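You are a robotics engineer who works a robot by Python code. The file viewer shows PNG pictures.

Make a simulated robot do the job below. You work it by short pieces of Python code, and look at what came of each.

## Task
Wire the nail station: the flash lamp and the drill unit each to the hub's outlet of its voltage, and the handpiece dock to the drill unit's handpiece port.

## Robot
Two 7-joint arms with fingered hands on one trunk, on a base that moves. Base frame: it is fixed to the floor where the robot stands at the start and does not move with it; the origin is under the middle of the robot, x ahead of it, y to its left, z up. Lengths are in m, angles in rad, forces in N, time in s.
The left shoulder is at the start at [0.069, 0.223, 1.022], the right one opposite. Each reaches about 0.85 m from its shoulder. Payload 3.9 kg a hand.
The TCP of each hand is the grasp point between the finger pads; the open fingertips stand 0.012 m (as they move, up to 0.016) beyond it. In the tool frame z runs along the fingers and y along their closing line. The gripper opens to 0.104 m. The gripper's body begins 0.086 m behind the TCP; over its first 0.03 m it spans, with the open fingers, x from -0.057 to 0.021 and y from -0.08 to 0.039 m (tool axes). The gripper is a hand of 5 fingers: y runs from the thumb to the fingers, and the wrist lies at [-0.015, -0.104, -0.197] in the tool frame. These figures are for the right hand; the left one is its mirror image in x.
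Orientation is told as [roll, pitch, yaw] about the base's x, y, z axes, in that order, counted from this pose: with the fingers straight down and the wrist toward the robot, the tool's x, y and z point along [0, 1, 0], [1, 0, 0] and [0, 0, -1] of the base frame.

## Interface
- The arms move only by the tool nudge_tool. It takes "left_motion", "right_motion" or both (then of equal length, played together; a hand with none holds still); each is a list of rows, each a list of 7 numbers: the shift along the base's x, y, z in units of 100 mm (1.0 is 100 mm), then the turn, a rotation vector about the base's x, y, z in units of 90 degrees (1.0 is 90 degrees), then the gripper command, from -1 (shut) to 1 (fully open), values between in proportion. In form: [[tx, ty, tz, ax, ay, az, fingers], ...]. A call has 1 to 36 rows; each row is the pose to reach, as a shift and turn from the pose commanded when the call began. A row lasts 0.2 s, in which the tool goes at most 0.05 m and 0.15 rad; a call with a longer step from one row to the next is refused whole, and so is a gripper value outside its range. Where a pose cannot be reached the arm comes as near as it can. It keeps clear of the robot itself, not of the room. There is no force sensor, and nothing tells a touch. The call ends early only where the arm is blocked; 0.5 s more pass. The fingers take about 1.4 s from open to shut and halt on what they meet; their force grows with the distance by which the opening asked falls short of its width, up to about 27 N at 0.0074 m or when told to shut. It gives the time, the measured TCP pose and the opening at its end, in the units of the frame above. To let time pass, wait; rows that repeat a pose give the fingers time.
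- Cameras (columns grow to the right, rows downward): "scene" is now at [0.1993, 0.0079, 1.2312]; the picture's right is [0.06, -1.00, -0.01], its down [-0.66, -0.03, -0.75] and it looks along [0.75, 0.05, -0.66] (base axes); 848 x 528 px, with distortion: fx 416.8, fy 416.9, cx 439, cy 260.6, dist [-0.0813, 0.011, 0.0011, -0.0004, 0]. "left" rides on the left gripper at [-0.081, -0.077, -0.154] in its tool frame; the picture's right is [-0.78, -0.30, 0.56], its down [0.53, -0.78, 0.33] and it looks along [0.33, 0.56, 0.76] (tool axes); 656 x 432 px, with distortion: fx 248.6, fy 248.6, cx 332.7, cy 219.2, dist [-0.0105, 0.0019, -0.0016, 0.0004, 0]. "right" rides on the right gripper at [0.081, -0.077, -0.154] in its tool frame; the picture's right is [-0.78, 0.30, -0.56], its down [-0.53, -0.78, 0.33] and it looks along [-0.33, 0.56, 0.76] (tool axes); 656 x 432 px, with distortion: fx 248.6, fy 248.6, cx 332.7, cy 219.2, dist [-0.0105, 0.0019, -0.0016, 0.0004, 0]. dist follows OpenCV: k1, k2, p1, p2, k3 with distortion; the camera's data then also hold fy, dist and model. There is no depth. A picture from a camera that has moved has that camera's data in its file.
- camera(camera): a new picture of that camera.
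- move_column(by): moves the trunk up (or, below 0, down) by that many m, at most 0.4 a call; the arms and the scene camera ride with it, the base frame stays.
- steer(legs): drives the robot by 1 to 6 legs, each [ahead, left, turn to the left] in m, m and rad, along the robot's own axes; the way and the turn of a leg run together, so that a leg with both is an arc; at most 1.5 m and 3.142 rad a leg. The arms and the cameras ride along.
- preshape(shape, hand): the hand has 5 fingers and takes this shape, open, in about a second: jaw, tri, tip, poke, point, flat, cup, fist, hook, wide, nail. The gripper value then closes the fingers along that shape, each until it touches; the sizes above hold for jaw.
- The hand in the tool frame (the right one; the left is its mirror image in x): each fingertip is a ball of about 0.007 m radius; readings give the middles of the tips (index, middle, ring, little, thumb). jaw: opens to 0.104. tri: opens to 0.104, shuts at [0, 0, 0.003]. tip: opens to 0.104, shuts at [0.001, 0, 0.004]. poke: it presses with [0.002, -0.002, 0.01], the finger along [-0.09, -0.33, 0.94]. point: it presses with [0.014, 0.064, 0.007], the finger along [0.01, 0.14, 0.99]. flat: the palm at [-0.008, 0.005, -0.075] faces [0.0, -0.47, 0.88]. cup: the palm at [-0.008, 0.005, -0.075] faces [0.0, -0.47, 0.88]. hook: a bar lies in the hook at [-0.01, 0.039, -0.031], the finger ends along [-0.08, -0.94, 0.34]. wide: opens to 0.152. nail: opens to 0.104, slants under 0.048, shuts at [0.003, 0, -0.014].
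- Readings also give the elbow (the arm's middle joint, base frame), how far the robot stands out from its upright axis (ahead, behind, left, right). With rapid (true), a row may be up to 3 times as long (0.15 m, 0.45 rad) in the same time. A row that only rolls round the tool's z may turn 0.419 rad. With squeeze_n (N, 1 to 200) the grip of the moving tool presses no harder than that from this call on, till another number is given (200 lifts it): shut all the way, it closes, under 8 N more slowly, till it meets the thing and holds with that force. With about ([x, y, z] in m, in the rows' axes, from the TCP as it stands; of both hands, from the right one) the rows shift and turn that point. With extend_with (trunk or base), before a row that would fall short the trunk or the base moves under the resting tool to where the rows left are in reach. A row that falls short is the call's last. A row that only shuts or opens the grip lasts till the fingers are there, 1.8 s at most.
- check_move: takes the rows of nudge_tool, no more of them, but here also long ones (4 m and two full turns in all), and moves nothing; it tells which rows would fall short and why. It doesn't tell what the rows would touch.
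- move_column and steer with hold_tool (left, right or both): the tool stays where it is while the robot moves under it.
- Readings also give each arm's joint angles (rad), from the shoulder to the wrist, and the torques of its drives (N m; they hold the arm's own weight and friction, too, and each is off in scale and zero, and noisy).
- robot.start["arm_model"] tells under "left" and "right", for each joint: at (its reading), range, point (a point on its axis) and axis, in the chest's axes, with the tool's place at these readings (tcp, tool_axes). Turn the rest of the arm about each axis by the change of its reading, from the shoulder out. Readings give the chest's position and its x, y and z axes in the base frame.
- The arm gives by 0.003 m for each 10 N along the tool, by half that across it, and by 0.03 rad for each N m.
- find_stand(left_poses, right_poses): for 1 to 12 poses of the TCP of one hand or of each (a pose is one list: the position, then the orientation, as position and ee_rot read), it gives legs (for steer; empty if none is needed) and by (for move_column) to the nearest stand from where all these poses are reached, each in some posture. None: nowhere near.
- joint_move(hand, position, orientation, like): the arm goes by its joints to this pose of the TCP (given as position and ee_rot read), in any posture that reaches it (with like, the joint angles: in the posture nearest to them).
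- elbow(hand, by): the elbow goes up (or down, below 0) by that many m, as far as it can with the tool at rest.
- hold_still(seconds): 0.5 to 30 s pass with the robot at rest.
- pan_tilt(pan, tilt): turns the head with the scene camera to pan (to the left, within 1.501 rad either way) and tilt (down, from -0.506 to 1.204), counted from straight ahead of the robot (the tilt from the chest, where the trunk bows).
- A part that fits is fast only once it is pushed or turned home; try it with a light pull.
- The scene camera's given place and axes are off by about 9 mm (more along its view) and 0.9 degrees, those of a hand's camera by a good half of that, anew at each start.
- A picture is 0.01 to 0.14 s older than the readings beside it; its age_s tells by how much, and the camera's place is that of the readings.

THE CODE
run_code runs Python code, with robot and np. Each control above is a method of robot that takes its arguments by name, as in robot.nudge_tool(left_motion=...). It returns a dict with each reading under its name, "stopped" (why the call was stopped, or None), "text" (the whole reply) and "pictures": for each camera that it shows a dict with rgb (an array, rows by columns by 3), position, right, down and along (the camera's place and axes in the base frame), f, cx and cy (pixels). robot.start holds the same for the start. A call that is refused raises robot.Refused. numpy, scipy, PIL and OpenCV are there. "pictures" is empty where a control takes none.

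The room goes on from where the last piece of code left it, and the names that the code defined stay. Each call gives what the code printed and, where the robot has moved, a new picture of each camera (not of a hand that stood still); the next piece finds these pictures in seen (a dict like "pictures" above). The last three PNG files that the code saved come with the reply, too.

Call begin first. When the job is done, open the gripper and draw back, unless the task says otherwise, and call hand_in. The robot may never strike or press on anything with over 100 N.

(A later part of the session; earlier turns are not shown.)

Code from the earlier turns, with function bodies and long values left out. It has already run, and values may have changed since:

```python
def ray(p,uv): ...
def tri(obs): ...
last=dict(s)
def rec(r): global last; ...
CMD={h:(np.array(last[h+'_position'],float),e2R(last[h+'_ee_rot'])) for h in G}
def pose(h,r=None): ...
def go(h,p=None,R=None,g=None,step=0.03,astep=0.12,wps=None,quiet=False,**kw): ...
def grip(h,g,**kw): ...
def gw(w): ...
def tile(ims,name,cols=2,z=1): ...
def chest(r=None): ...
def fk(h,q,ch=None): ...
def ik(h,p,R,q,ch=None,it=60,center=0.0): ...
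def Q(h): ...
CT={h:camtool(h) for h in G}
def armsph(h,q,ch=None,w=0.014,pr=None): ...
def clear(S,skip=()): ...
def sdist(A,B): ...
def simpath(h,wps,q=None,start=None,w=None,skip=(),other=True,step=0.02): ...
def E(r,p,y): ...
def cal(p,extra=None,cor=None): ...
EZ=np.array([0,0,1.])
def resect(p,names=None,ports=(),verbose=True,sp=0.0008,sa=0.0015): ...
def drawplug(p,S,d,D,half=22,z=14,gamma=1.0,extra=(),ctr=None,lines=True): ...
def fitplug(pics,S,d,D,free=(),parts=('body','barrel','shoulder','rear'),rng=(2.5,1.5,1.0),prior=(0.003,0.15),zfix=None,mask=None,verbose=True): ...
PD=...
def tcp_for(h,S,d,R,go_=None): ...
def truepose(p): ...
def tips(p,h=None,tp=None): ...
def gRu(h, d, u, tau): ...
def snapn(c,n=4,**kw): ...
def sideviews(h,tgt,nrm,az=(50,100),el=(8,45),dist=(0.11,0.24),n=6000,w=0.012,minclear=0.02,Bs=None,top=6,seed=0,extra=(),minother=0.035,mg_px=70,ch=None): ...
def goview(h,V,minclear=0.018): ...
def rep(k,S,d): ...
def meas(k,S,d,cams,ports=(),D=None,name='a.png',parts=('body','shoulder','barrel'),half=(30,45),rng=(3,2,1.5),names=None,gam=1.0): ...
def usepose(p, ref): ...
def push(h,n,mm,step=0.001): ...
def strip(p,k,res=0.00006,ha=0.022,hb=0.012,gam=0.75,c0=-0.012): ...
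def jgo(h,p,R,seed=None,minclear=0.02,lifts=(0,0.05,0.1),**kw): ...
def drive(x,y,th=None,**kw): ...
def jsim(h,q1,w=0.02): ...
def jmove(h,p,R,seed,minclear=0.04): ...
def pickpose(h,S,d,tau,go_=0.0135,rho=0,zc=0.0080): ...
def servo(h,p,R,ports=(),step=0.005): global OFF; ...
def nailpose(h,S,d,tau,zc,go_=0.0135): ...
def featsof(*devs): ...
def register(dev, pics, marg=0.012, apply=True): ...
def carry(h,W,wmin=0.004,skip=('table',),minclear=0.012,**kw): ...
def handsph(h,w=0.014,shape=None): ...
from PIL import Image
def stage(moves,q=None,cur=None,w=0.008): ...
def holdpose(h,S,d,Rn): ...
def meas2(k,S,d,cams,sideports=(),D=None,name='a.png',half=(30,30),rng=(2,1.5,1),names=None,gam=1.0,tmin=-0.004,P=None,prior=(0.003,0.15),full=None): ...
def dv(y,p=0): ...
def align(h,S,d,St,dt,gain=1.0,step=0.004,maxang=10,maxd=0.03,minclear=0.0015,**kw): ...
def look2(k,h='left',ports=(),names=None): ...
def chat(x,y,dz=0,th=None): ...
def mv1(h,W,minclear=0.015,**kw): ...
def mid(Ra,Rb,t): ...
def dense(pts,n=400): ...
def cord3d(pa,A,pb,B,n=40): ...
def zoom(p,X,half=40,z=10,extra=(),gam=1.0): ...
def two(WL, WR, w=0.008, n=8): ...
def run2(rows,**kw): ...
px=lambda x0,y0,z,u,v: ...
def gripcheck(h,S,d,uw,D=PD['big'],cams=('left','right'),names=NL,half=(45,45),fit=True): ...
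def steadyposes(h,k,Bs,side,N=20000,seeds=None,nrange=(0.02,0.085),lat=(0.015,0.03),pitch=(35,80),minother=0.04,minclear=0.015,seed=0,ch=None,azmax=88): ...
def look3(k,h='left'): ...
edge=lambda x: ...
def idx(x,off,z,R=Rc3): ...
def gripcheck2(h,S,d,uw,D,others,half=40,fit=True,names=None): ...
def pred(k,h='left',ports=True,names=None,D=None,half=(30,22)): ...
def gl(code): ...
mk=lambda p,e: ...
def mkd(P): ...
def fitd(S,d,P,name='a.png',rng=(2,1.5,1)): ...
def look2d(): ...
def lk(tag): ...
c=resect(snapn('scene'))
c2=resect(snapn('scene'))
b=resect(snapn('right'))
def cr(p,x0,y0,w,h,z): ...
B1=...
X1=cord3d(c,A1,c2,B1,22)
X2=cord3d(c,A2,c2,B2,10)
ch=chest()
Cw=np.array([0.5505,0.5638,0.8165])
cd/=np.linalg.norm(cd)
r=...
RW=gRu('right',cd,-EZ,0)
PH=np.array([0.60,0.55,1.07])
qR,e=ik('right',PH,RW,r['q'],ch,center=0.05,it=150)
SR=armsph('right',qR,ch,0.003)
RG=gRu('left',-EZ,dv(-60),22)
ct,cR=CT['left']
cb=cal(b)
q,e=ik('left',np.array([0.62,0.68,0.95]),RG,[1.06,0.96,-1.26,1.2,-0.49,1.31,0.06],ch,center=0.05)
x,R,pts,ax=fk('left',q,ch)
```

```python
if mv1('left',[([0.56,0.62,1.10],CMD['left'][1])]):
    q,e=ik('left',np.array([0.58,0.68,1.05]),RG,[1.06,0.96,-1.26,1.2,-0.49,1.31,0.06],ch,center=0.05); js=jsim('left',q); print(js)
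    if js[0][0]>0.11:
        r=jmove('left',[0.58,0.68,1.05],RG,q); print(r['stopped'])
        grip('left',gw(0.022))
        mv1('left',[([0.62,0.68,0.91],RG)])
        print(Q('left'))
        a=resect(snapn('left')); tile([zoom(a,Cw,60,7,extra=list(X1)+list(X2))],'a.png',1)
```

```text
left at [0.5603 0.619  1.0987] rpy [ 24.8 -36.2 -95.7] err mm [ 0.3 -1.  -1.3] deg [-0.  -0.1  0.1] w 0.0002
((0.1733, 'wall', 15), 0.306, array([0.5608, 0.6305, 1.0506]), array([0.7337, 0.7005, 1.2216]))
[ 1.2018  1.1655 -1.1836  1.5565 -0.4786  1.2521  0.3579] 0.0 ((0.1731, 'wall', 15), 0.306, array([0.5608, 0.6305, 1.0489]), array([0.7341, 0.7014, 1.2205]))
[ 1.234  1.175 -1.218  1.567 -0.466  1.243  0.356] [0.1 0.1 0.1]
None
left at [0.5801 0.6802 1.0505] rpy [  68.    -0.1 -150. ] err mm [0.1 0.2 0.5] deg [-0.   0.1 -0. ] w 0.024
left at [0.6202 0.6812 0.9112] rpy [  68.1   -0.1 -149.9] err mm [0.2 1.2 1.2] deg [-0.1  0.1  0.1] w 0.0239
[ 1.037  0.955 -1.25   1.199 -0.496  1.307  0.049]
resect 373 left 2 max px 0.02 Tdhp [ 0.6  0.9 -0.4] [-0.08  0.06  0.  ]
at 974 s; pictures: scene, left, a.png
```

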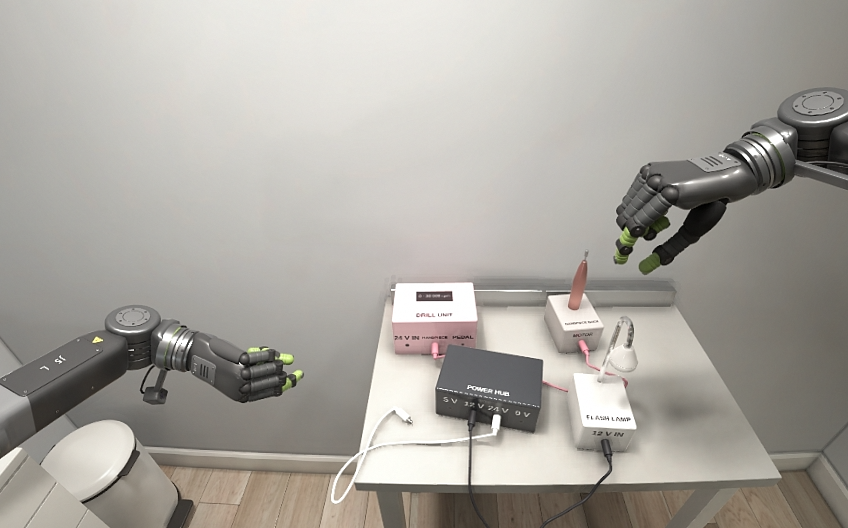

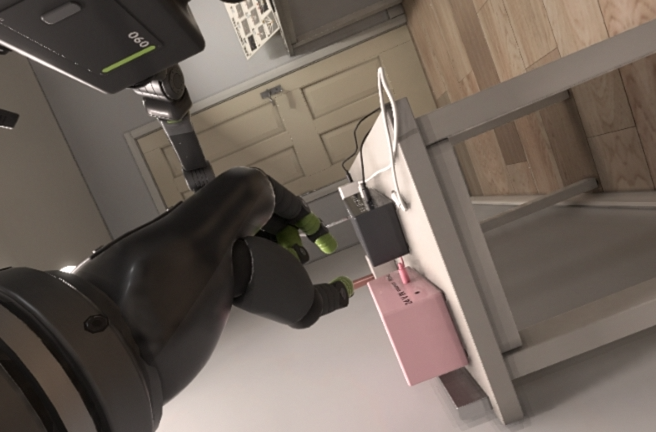

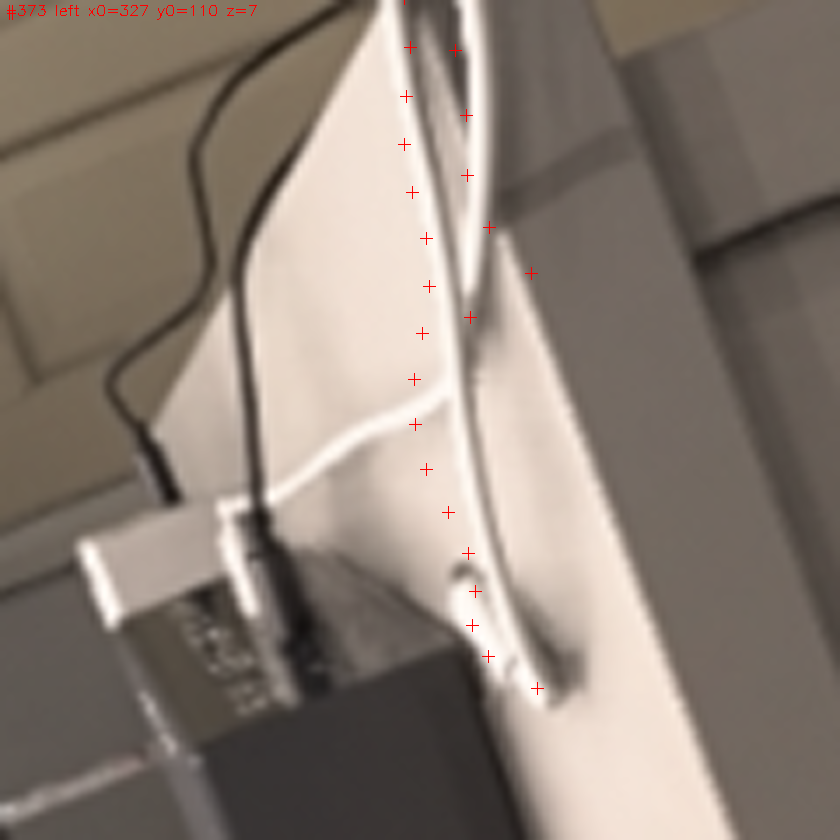

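```python
Image.fromarray(cr(a,345,55,80,160,7)).save('a.png')
A3=[px(327,110,7,u,v) for u,v in [(545,695),(520,650),(500,600),(483,540),(468,470),(458,400),(449,330),(437,250),(420,160),(402,75),(390,10)]]
X1=cord3d(a,A3,c2,B1,24); s=np.r_[0,np.cumsum(np.linalg.norm(np.diff(X1,axis=0),axis=1))]; print(np.c_[X1,s])
tile([zoom(c,X1[10],50,7,extra=list(X1)),zoom(b,X1[10],50,7,extra=list(X1))],'b.png',2)
```

```text
[[0.5966 0.5339 0.8088 0.    ]
 [0.591  0.5396 0.8105 0.0082]
 [0.5854 0.5447 0.8116 0.0159]
 [0.58   0.5492 0.8123 0.0229]
 [0.5748 0.5531 0.8125 0.0294]
 [0.5697 0.5565 0.8125 0.0356]
 [0.5646 0.5594 0.8123 0.0415]
 [0.5596 0.5621 0.8118 0.0472]
 [0.5547 0.5646 0.8111 0.0527]
 [0.5499 0.5671 0.8103 0.0582]
 [0.5452 0.5694 0.8095 0.0635]
 [0.5405 0.5716 0.8087 0.0687]
 [0.5358 0.5739 0.8079 0.074 ]
 [0.5311 0.5759 0.8072 0.0791]
 [0.5265 0.5779 0.8065 0.0842]
 [0.522  0.5798 0.8059 0.0891]
 [0.5174 0.5816 0.8053 0.0941]
 [0.5128 0.5835 0.8049 0.0991]
 [0.5085 0.5855 0.8045 0.1039]
 [0.5041 0.5875 0.8041 0.1087]
 [0.4997 0.5896 0.8038 0.1136]
 [0.4956 0.5916 0.8034 0.1182]
 [0.4914 0.5936 0.8028 0.1229]]
at 974 s; pictures: a.png, b.png
```

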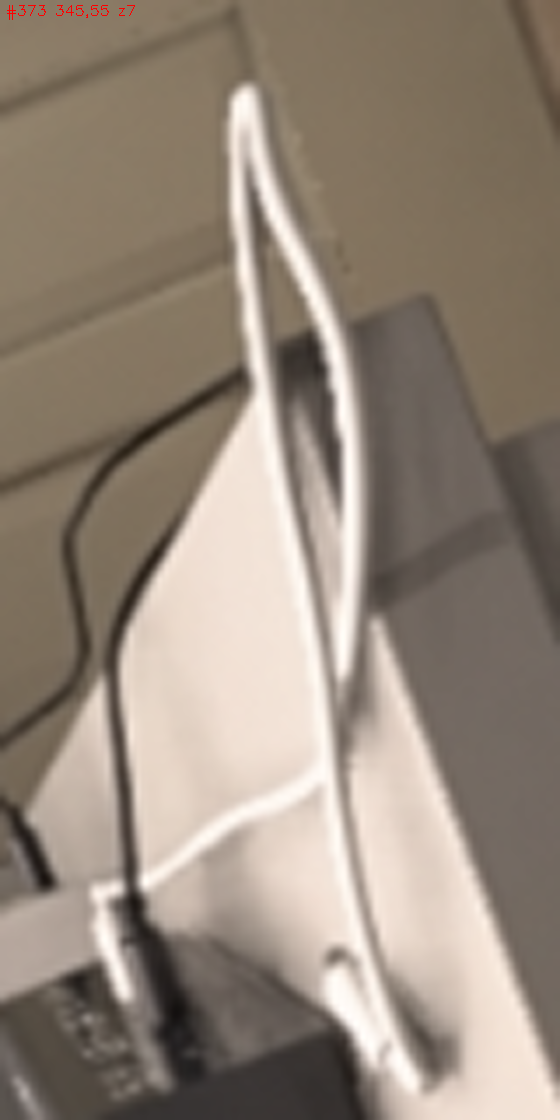

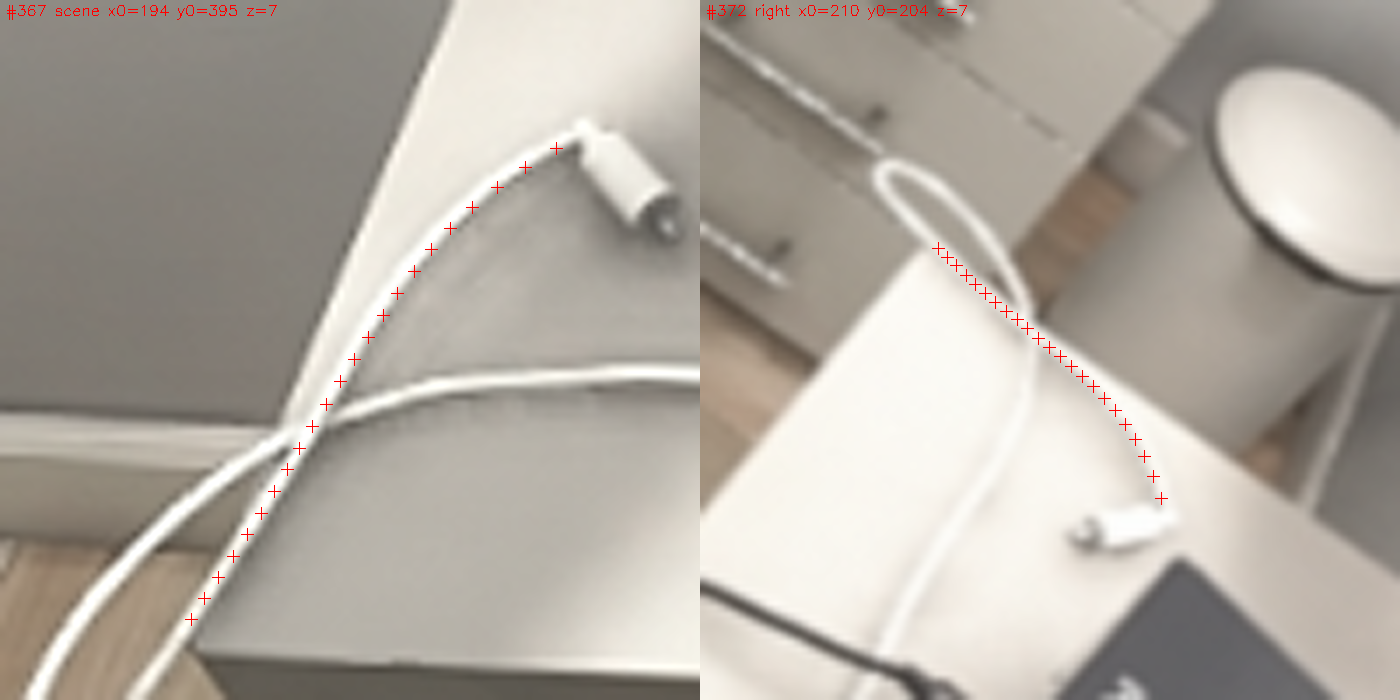

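```python
Cw=np.array([0.5525,0.5657,0.8108]); cd=np.array([-0.895,0.445,0]); cd/=np.linalg.norm(cd); RW=gRu('right',cd,-EZ,3)
grip('right',gw(0.014)); F=np.array(last['right_fingertips']); m=(F[0]+F[4])/2; print(F[[0,4]])
pW=Cw-EZ*0.0017-RW@m
if mv1('right',[([0.53,0.46,1.08],RW),(pW+EZ*0.12,RW)]):
    print(Q('right'),last['right_elbow'])
    if abs(Q('right')[5])<0.45: rec(robot.elbow(hand='right',by=-0.08)); print(Q('right'),last['right_elbow'],pose('right')[0]-CMD['right'][0])
    print(simpath('right',[(pW,RW)],skip=('table',)))
    mv1('right',[(pW+EZ*0.025,RW)],step=0.012); print(Q('right'))
    a=resect(snapn('left')); b=resect(snapn('right')); tp=tips(b); print(tp,tp.mean(0)-Cw)
    tile([zoom(b,Cw+EZ*0.01,55,7,extra=list(tp)+list(X1)),zoom(a,Cw+EZ*0.01,42,9,extra=list(tp)+list(X1))],'a.png',2)
```

```text
right at [0.5114 0.2463 1.1509] rpy [ -0.1 -24.9  89.9] err mm [-0.7 -3.6 -0.4] deg [ 0.1 -0.  -0. ] w 0.0146
[[ 0.0011  0.0137  0.0041]
 [-0.0006 -0.0151  0.003 ]]
right at [0.5523 0.5636 0.9342] rpy [ 3.  -0.2 63.8] err mm [-0.9 -2.5  1.6] deg [ 0.1 -0.1  0.3] w 0.0147
[ 2.051  0.003 -2.388  1.515 -0.389  0.288  2.519] [0.3688, 0.2715, 1.311]
[ 1.876  0.138 -2.133  1.51  -1.073  0.445  3.   ] [0.379, 0.2292, 1.2659] [-0.0006 -0.0022  0.0015]
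{'q': array([ 1.704 , -0.0195, -2.3726,  1.3348, -0.7514,  0.2113,  2.6673]), 'err': np.float64(0.0), 'clear': (0.0513, 'hub', 2, 5), 'other': 0.062}
right at [0.5529 0.5632 0.837 ] rpy [ 3.  -0.2 63.8] err mm [-0.3 -2.9 -0.6] deg [ 0.1 -0.1  0.3] w 0.0147
[ 1.684  0.082 -2.215  1.403 -1.164  0.319  2.976]
resect 374 left 2 max px 0.08 Tdhp [ 0.7  0.1 -0.1] [-0.01  0.08 -0.01]
resect 375 nothing
[[0.5559 0.577  0.8329]
 [0.5448 0.5504 0.8339]] [-0.0021 -0.002   0.0226]
at 983 s; pictures: scene, right, a.png
```

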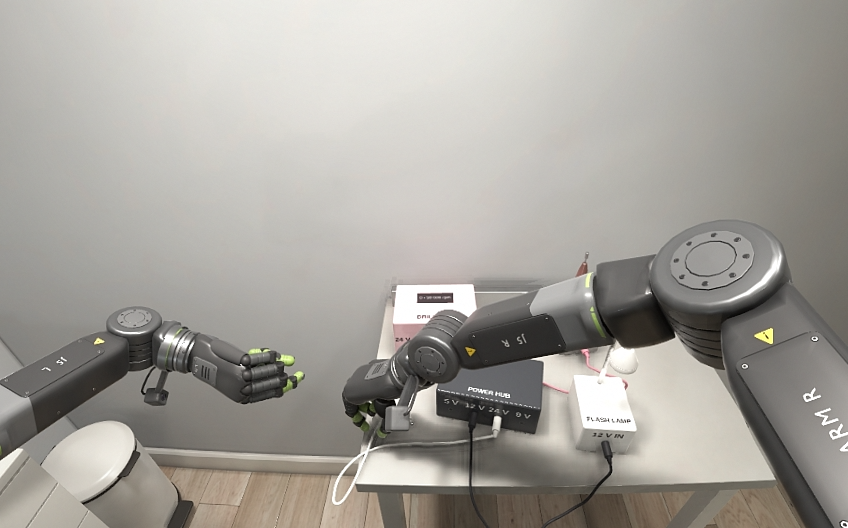

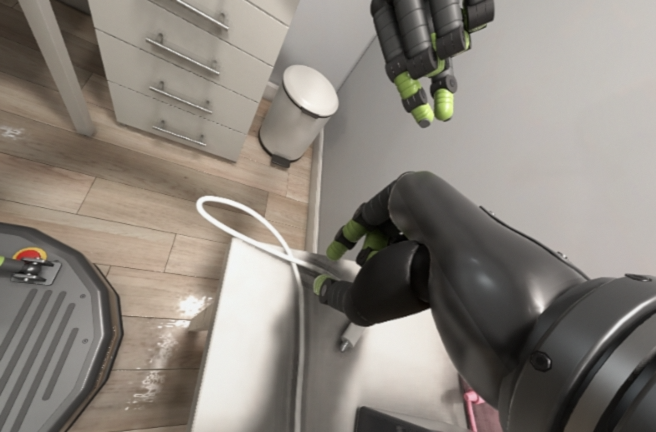

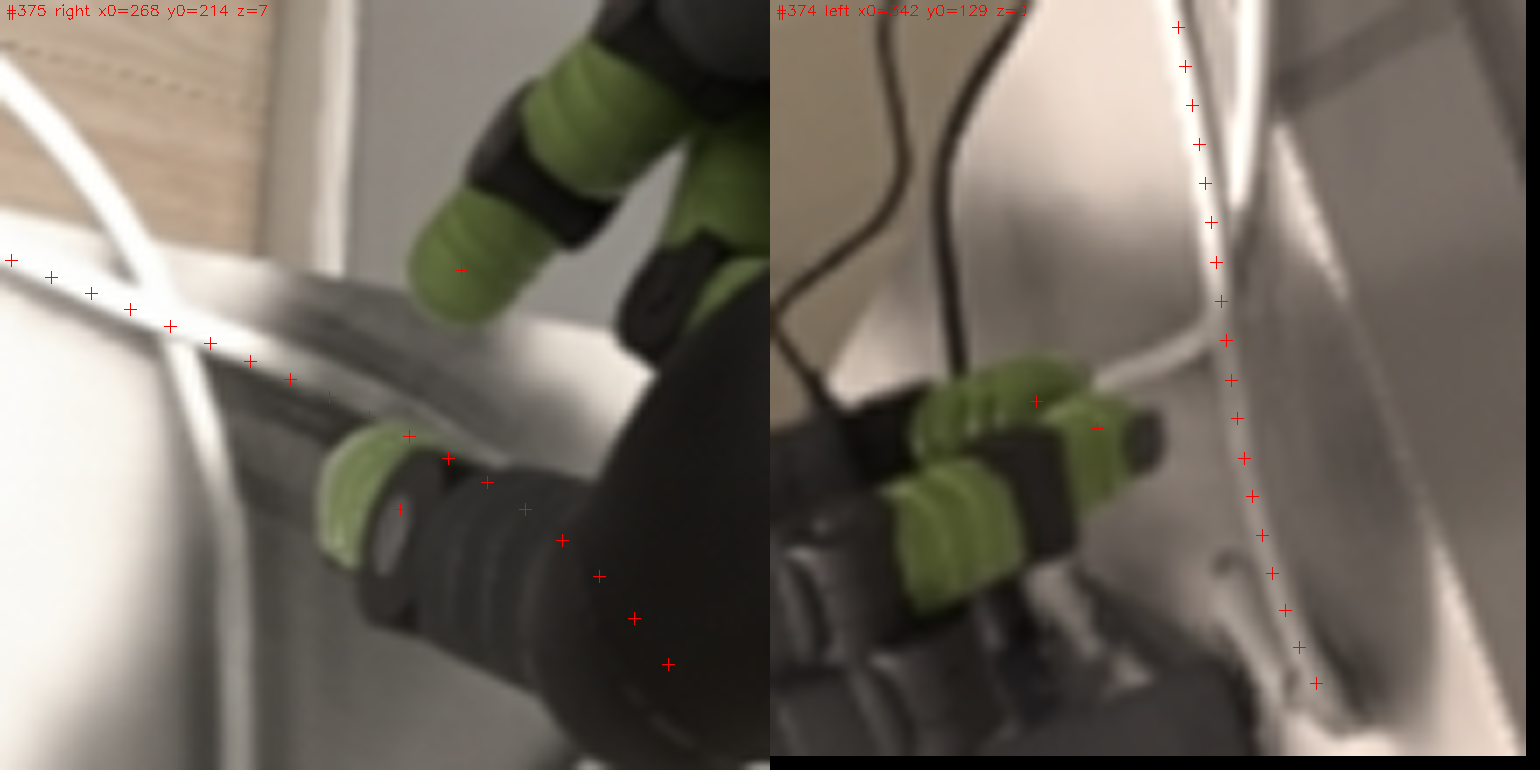

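```python
p1=CMD['right'][0]+np.array([0.0021,0.002,0])+RW[:,1]*0.002
go('right',wps=[(p1-EZ*0.008,RW),(p1-EZ*0.0215,RW)],step=0.004); print(Q('right'))
a=resect(snapn('left')); b=resect(snapn('right')); tp=tips(b); print(tp,tp.mean(0)-Cw)
tile([zoom(b,Cw+EZ*0.003,42,9,extra=list(tp)+list(X1)),zoom(a,Cw+EZ*0.003,32,12,extra=list(tp)+list(X1))],'a.png',2)
```

```text
right at [0.5565 0.5677 0.8156] rpy [ 3.  -0.2 63.8] err mm [ 0.3 -2.2 -0.5] deg [ 0.1 -0.1  0.3] w 0.0147
[ 1.627  0.063 -2.213  1.344 -1.164  0.314  2.939]
resect 376 left 2 max px 0.04 Tdhp [ 0.7 -0.  -0.1] [-0.01  0.06 -0.01]
resect 377 nothing
[[0.5592 0.5806 0.8113]
 [0.5481 0.554  0.8123]] [0.0012 0.0016 0.001 ]
at 985 s; pictures: scene, right, a.png
```

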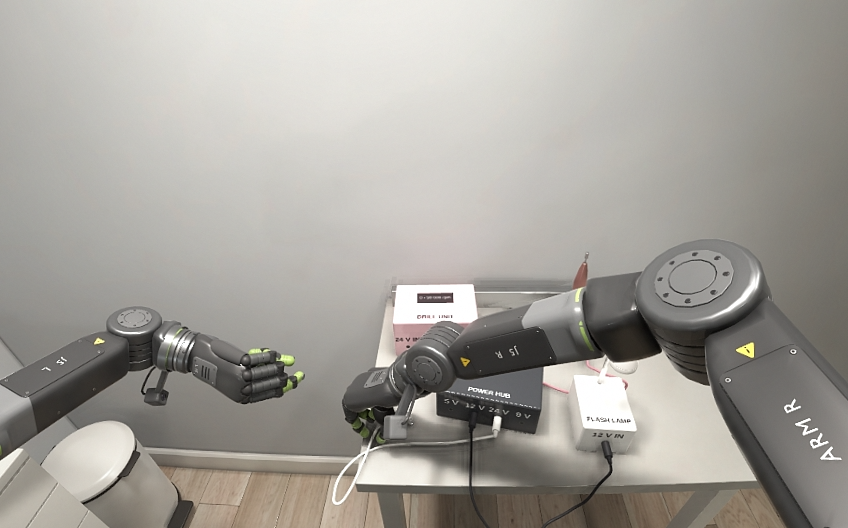

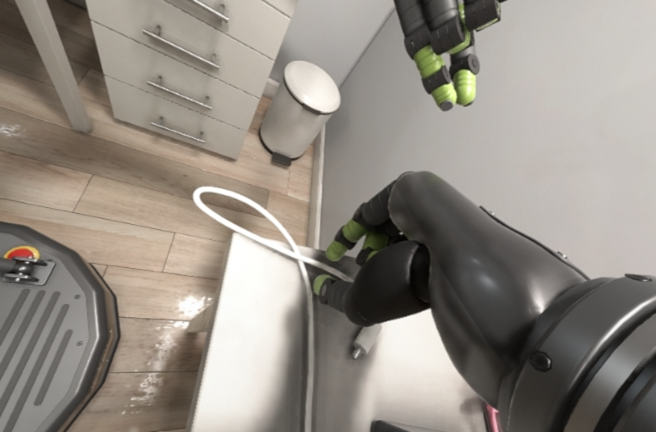

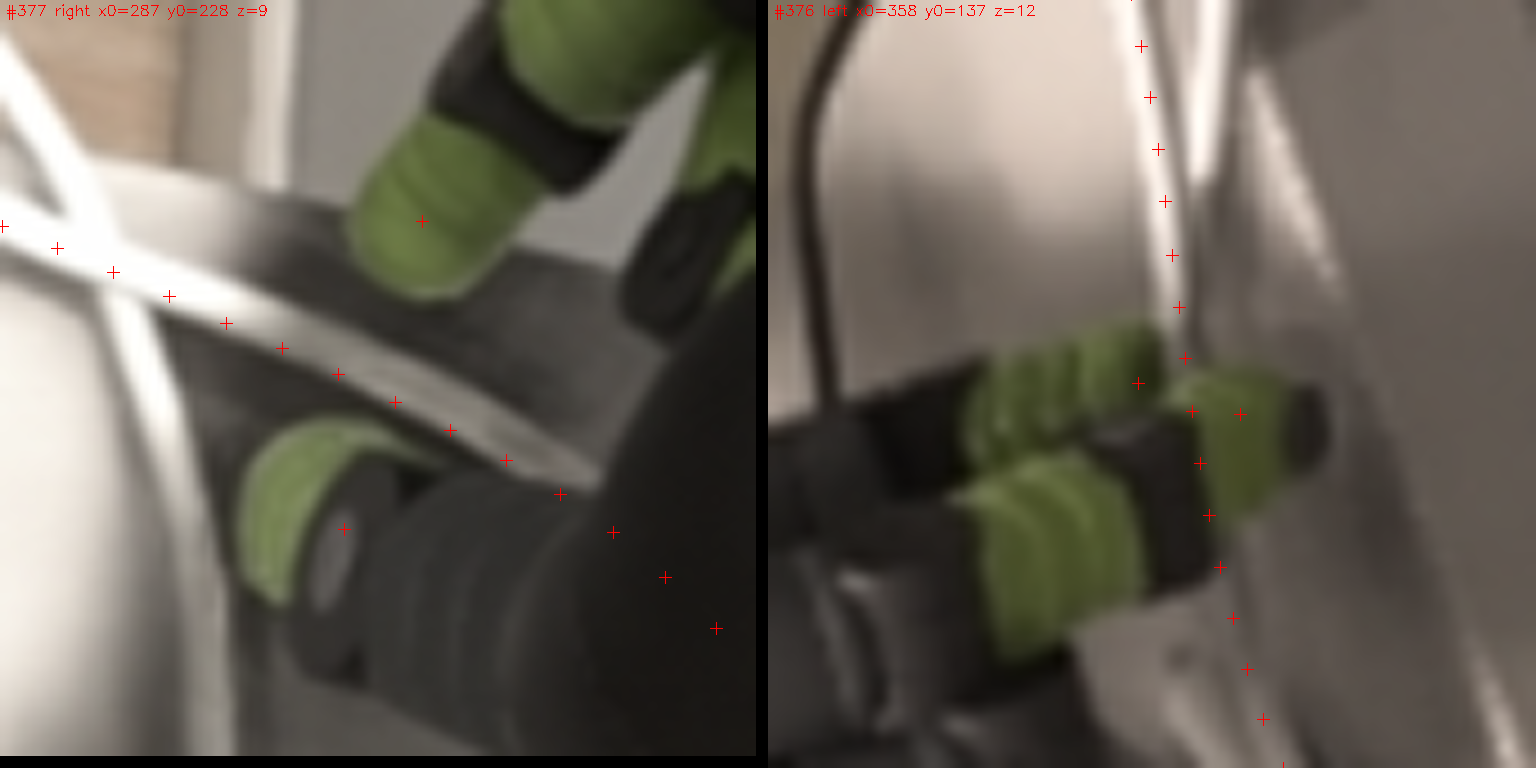

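```python
push('right',-EZ,2.5)
b=snapn('right'); print(tips(b).mean(0)-Cw)
grip('right',-1,squeeze_n=10); print(last['right_fingertips'])
go('right',CMD['right'][0]+EZ*0.02,step=0.004)
a=resect(snapn('left')); b=snapn('right'); tp=tips(b); print(tp,tp.mean(0)-Cw)
tile([zoom(b,tp.mean(0),42,9,extra=list(tp)),zoom(a,tp.mean(0),42,9,extra=list(tp))],'a.png',2)
```

```text
right at [0.5558 0.5668 0.8141] rpy [ 3.  -0.2 63.8] err mm [-0.4 -3.1  0.5] deg [ 0.1 -0.1  0.3] w 0.0147
dtau [-0.31 -0.08  0.05 -0.33 -0.02 -0.08 -0.05] F~ [ 1.1  0.9 -1.3] [[0.0011, 0.0137, 0.0041], [-0.0006, -0.0151, 0.003]]
[ 0.0004  0.0015 -0.0007]
right at [0.5559 0.5669 0.8142] rpy [ 3.  -0.2 63.8] err mm [-0.3 -3.   0.6] deg [ 0.1 -0.1  0.3] w 0.0
[[0.001, 0.0078, 0.0049], [-0.0091, -0.0036, -0.0471], [-0.0248, -0.0069, -0.0545], [-0.0363, -0.0081, -0.0627], [0.0013, -0.0063, 0.0051]]
right at [0.5551 0.5677 0.8337] rpy [ 3.  -0.2 63.8] err mm [-1.1 -2.2  0.1] deg [ 0.1 -0.1  0.3] w 0.0
resect 379 left 2 max px 0.07 Tdhp [ 0.7  0.  -0.1] [-0.01  0.07 -0.01]
[[0.5544 0.5747 0.8282]
 [0.5493 0.5625 0.8289]] [-0.0006  0.0029  0.0178]
at 989 s; pictures: scene, right, a.png
```

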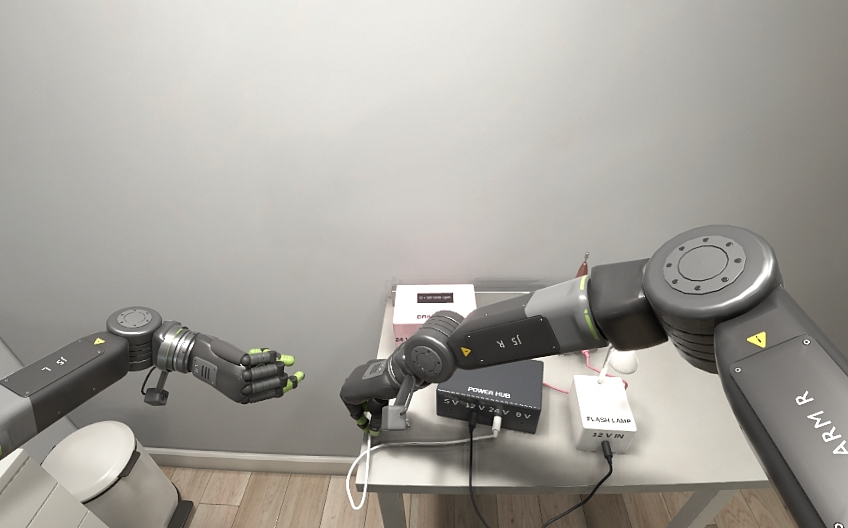

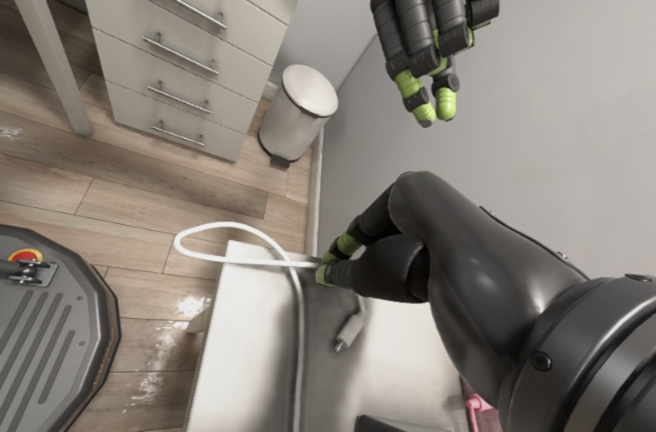

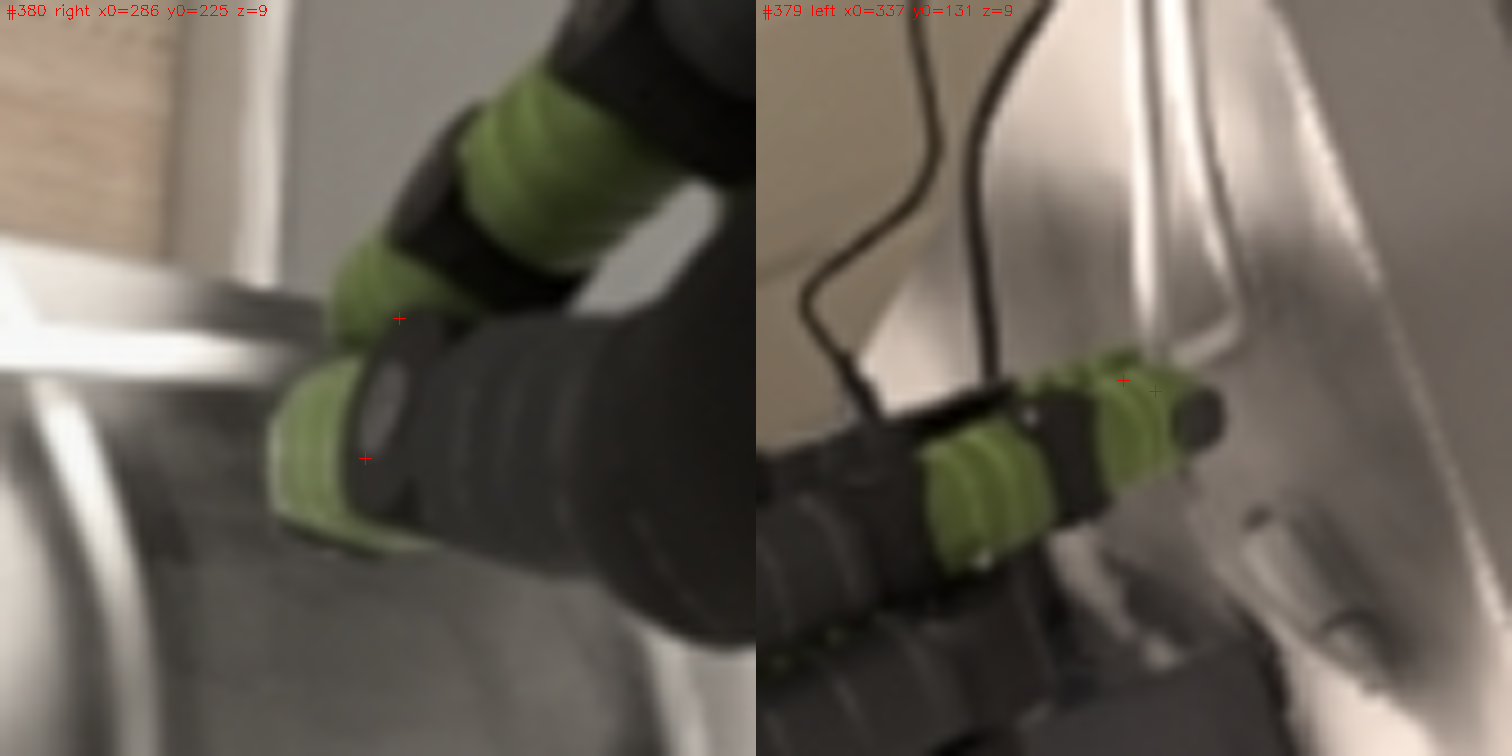

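```python
RH=E(0,-35,100); ch=chest()
W=[(np.array([0.562,0.555,0.87]),RW),(np.array([0.572,0.54,0.93]),mid(RW,RH,0.3))]
W2=[(np.array([0.585,0.535,1.05]),RH)]
print(simpath('right',W+W2,w=0.003))
carry('right',W,wmin=-1,step=0.006); print(Q('right'))
a=resect(snapn('left')); Image.fromarray(zoom(a,CMD['right'][0]-EZ*0.05,80,5)).save('a.png')
```

```text
{'q': array([ 1.4612,  0.2749, -1.4164,  1.0275, -0.5285,  1.1762,  1.7399]), 'err': np.float64(0.0), 'clear': (0.0392, 'table', 15, 0), 'other': 0.068}
right at [0.5606 0.5534 0.8694] rpy [ 3.  -0.2 63.8] err mm [-1.4 -1.6 -0.6] deg [ 0.1 -0.1  0.3] w 0.0
right at [0.5713 0.5373 0.929 ] rpy [  4.8 -10.7  74. ] err mm [-0.7 -2.7 -1. ] deg [0.1 0.2 0.2] w 0.0
[ 1.592  0.328 -1.827  1.403 -0.946  0.611  2.44 ]
resect 381 left 2 max px 0.05 Tdhp [ 0.7  0.1 -0.1] [-0.02  0.06 -0.01]
at 994 s; pictures: scene, right, a.png
```

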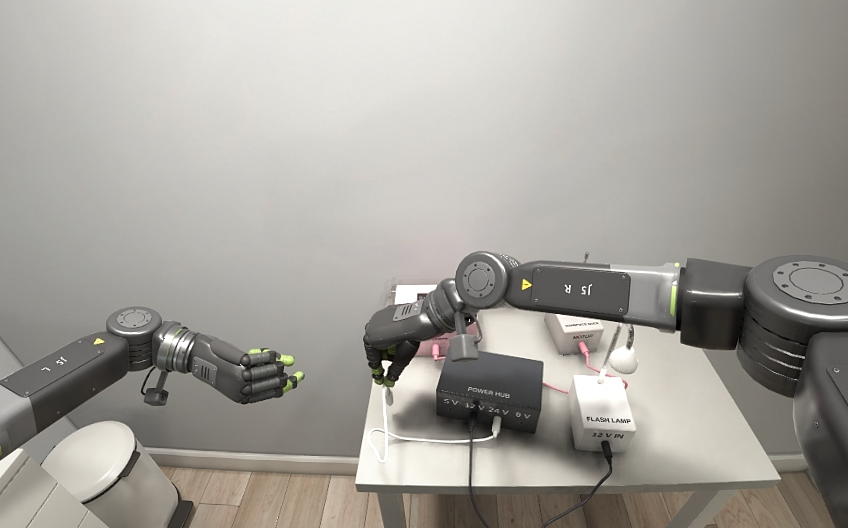

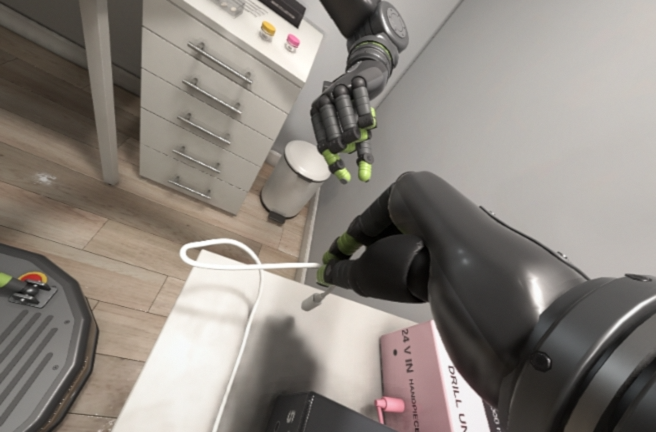

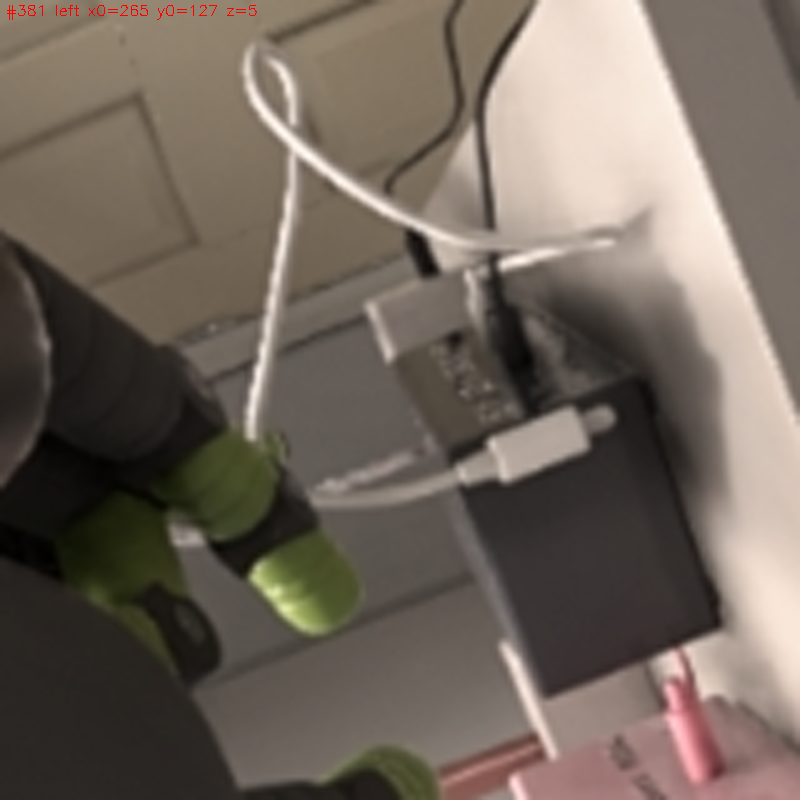

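```python
W2=[(np.array([0.58,0.53,1.025]),RH)]
carry('right',W2,wmin=-1,step=0.006); print(Q('right'))
uw=dv(-70); RG=gRu('left',-EZ,uw,16)
mv1('left',[([0.575,0.62,0.97],RG)]); print(Q('left'))
rec(robot.hold_still(seconds=1.5))
a=resect(snapn('left')); b=resect(snapn('right')); c=resect(snapn('scene')); S=CMD['right'][0]+np.array([0.012,0,-0.085])
tile([zoom(a,S,66,6,extra=[S]),zoom(b,S,66,6,extra=[S])],'a.png',2); tile([zoom(c,S,66,6,extra=[S])],'b.png',1)
```

```text
right at [0.5792 0.5273 1.0247] rpy [ -0.  -35.2 100.2] err mm [-0.8 -2.7 -0.3] deg [0.2 0.  0.2] w 0.0
[ 1.391  0.311 -1.367  1.077 -0.59   1.171  1.733]
left at [0.5748 0.6215 0.97  ] rpy [  73.7   -0.2 -160.1] err mm [-0.2  1.5  0. ] deg [ 0.2  0.3 -0.1] w 0.0239
[ 1.068  0.949 -1.216  1.401 -0.482  1.311  0.089]
resect 382 left 3 max px 0.08 Tdped [ 0.5  0.2 -0.2] [-0.02  0.07 -0.01]
resect 383 nothing
resect 384 scene 17 max px 0.19 Tdhp [0.9 0.6 0.5] [0.05 0.   0.05]
at 1001 s; pictures: scene, right, left, a.png, b.png
```

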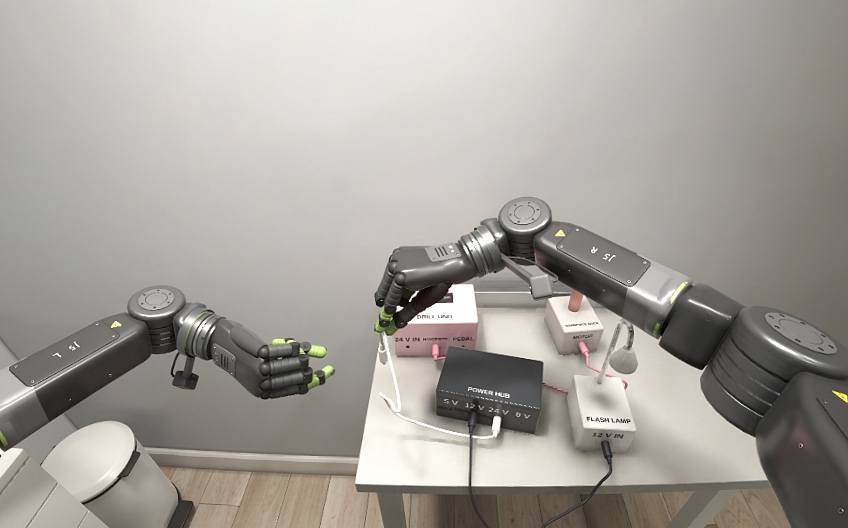

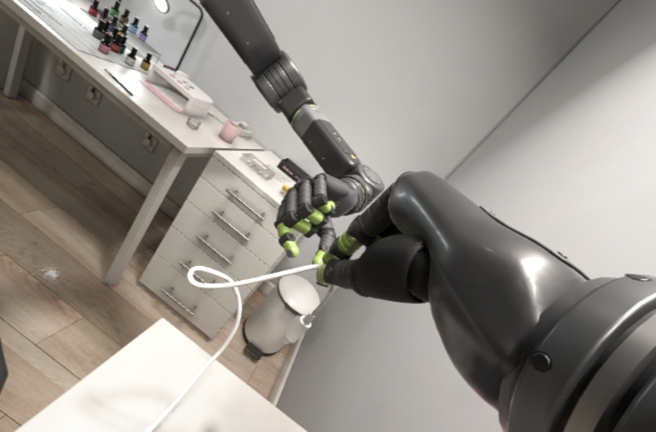

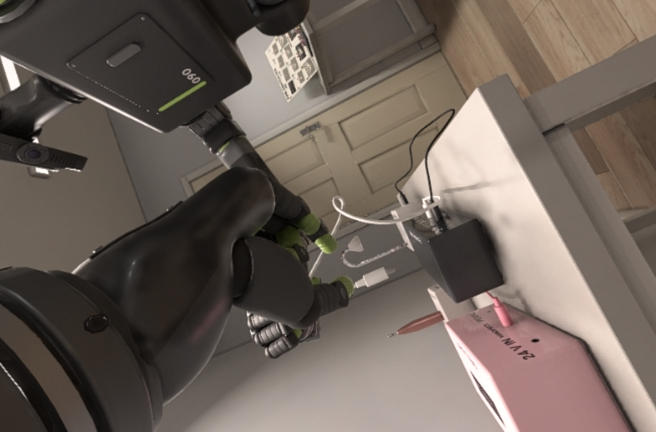

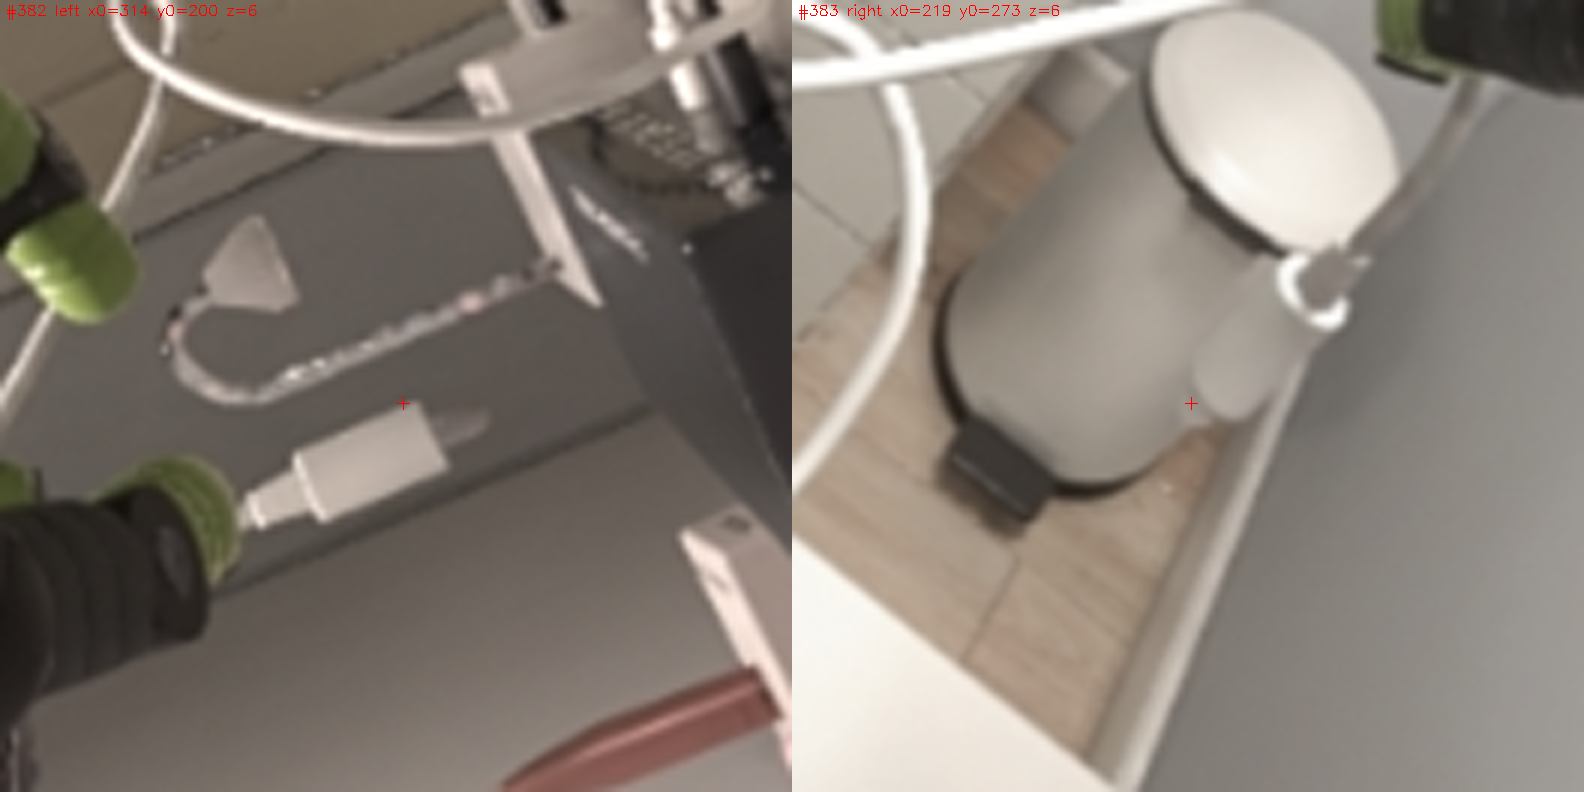

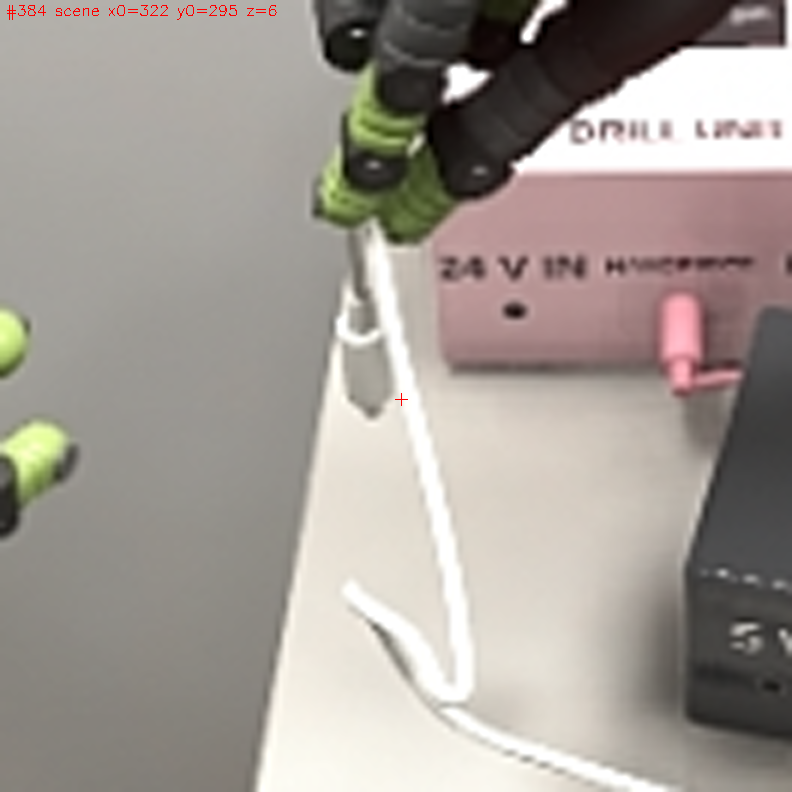

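```python
DB=PD['big']
Sa=tri([(cal(a),px(314,200,6,432,436)),(cal(c),px(322,295,6,369,388))]); Ra=tri([(cal(a),px(314,200,6,310,488)),(cal(c),px(322,295,6,361,320))]); print(Sa,Ra,np.linalg.norm(Sa[0]-Ra[0]))
d=Sa[0]-Ra[0]; d/=np.linalg.norm(d)
S,d,_=fitplug([a,c],Sa[0],d,DB,parts=('body','shoulder','barrel','rear'),rng=(1.5,1,1),mask=lambda p,e:p['cam']=='left' or (e[0]=='body' and e[2][1]>0)); print(S,d, tips(b))
tile([drawplug(a,S,d,DB,22,12),drawplug(c,S,d,DB,22,12),drawplug(b,S,d,DB,22,12)],'a.png',3)
SR=armsph('right',Q('right'),None,0.002)
for yl in (-50,-60,-70,-80):
  for tau in (14,18,22):
    R_=gRu('left',d,dv(yl),tau); p_=tcp_for('left',S,d,R_,0.0135); q,e=ik('left',p_,R_,Q('left'),center=0.05); SL=armsph('left',q,None,0.022,(p_,R_))
    D_=np.linalg.norm(SL[:,None,:3]-SR[None,:,:3],axis=2)-SL[:,None,3]-SR[None,:,3]; print(yl,tau,round(e,3),round(D_.min(),4),np.unravel_index(D_.argmin(),D_.shape),clear(SL))
```

```text
(array([0.5988, 0.5378, 0.9376]), [array([ 0.1, -0.2]), array([-0. , -0.1])]) (array([0.5991, 0.5377, 0.9609]), [array([-0.1,  0.3]), array([0. , 0.2])]) 0.02327887358029422
plug S [0.5988 0.5376 0.9375] yaw/pitch [-37.8 -89.3] {} n [48, 12] med 0.42
[0.5988 0.5376 0.9375] [ 0.0101 -0.0078 -0.9999] [[0.5746 0.5361 1.0251]
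 [0.5769 0.5266 1.0174]]
-50 14 0.0 0.02 (np.int64(21), np.int64(15)) (0.093, 'hub', 15)
-50 18 0.0 0.0152 (np.int64(21), np.int64(15)) (0.093, 'hub', 15)
-50 22 0.0 0.0103 (np.int64(21), np.int64(15)) (0.093, 'hub', 15)
-60 14 0.0 0.0234 (np.int64(21), np.int64(15)) (0.0946, 'hub', 15)
-60 18 0.0 0.0185 (np.int64(21), np.int64(15)) (0.0947, 'hub', 15)
-60 22 0.0 0.0137 (np.int64(21), np.int64(15)) (0.0947, 'hub', 15)
-70 14 0.0 0.0269 (np.int64(21), np.int64(15)) (0.0965, 'hub', 15)
-70 18 0.0 0.0222 (np.int64(21), np.int64(15)) (0.0965, 'hub', 15)
-70 22 0.0 0.0174 (np.int64(21), np.int64(15)) (0.0966, 'hub', 15)
-80 14 0.0 0.0306 (np.int64(21), np.int64(15)) (0.0986, 'hub', 15)
-80 18 0.0 0.0259 (np.int64(21), np.int64(15)) (0.0986, 'hub', 15)
-80 22 0.0 0.0211 (np.int64(21), np.int64(15)) (0.0987, 'hub', 15)
at 1001 s; pictures: a.png
```

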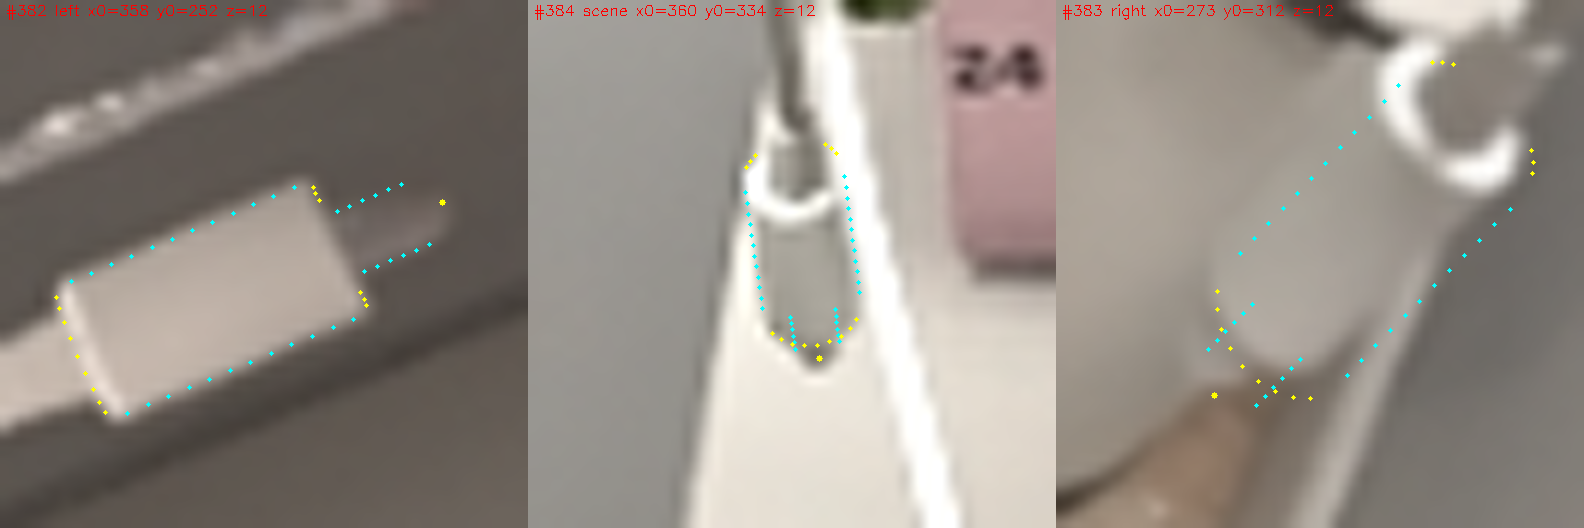

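```python
uw=dv(-70); RG=gRu('left',d,uw,20); pG=tcp_for('left',S,d,RG,0.0135)
W=[(pG-uw*0.05,RG),(pG-uw*0.02,RG)]
r=simpath('left',W,w=0.024); print(r)
if r['other']>0.02:
    go('left',wps=W,step=0.01)
    c=resect(snapn('scene')); a=resect(snapn('left'))
    mkw=lambda p,e:p['cam']=='left' or (e[0]=='body' and e[2][1]>0)
    S,d,_=fitplug([a,c],S,d,DB,parts=('body','shoulder','barrel','rear'),rng=(2,1.5,1),mask=mkw)
    tp=tips(a); e=tp.mean(0)-S; print('along %.1f u %.1f y %.1f'%(e@d*1e3,e@uw*1e3,e@RG[:,1]*1e3))
    tile([drawplug(a,S,d,DB,40,10,extra=list(tp)),drawplug(c,S,d,DB,33,12,extra=list(tp))],'a.png',2)
```

```text
{'q': array([ 1.11  ,  0.7952, -1.2628,  1.3345, -0.5603,  1.2272,  0.1608]), 'err': np.float64(0.0), 'clear': (0.11, 'hub', 15, 3), 'other': 0.038}
left at [0.5919 0.5591 0.9521] rpy [  70.9    0.5 -160.2] err mm [ 1.2 -0.5 -0. ] deg [-0.2 -0.2 -0.2] w 0.0239
resect 385 scene 17 max px 0.24 Tdhp [1.  0.6 0.5] [0.05 0.   0.05]
resect 386 left 3 max px 0.05 Tdped [ 0.9  0.6 -0.7] [-0.03  0.1  -0.01]
plug S [0.5986 0.5374 0.9372] yaw/pitch [-75.8 -86.8] {} n [40, 10] med 0.59
along -14.3 u -19.7 y -1.8
at 1003 s; pictures: scene, left, a.png
```

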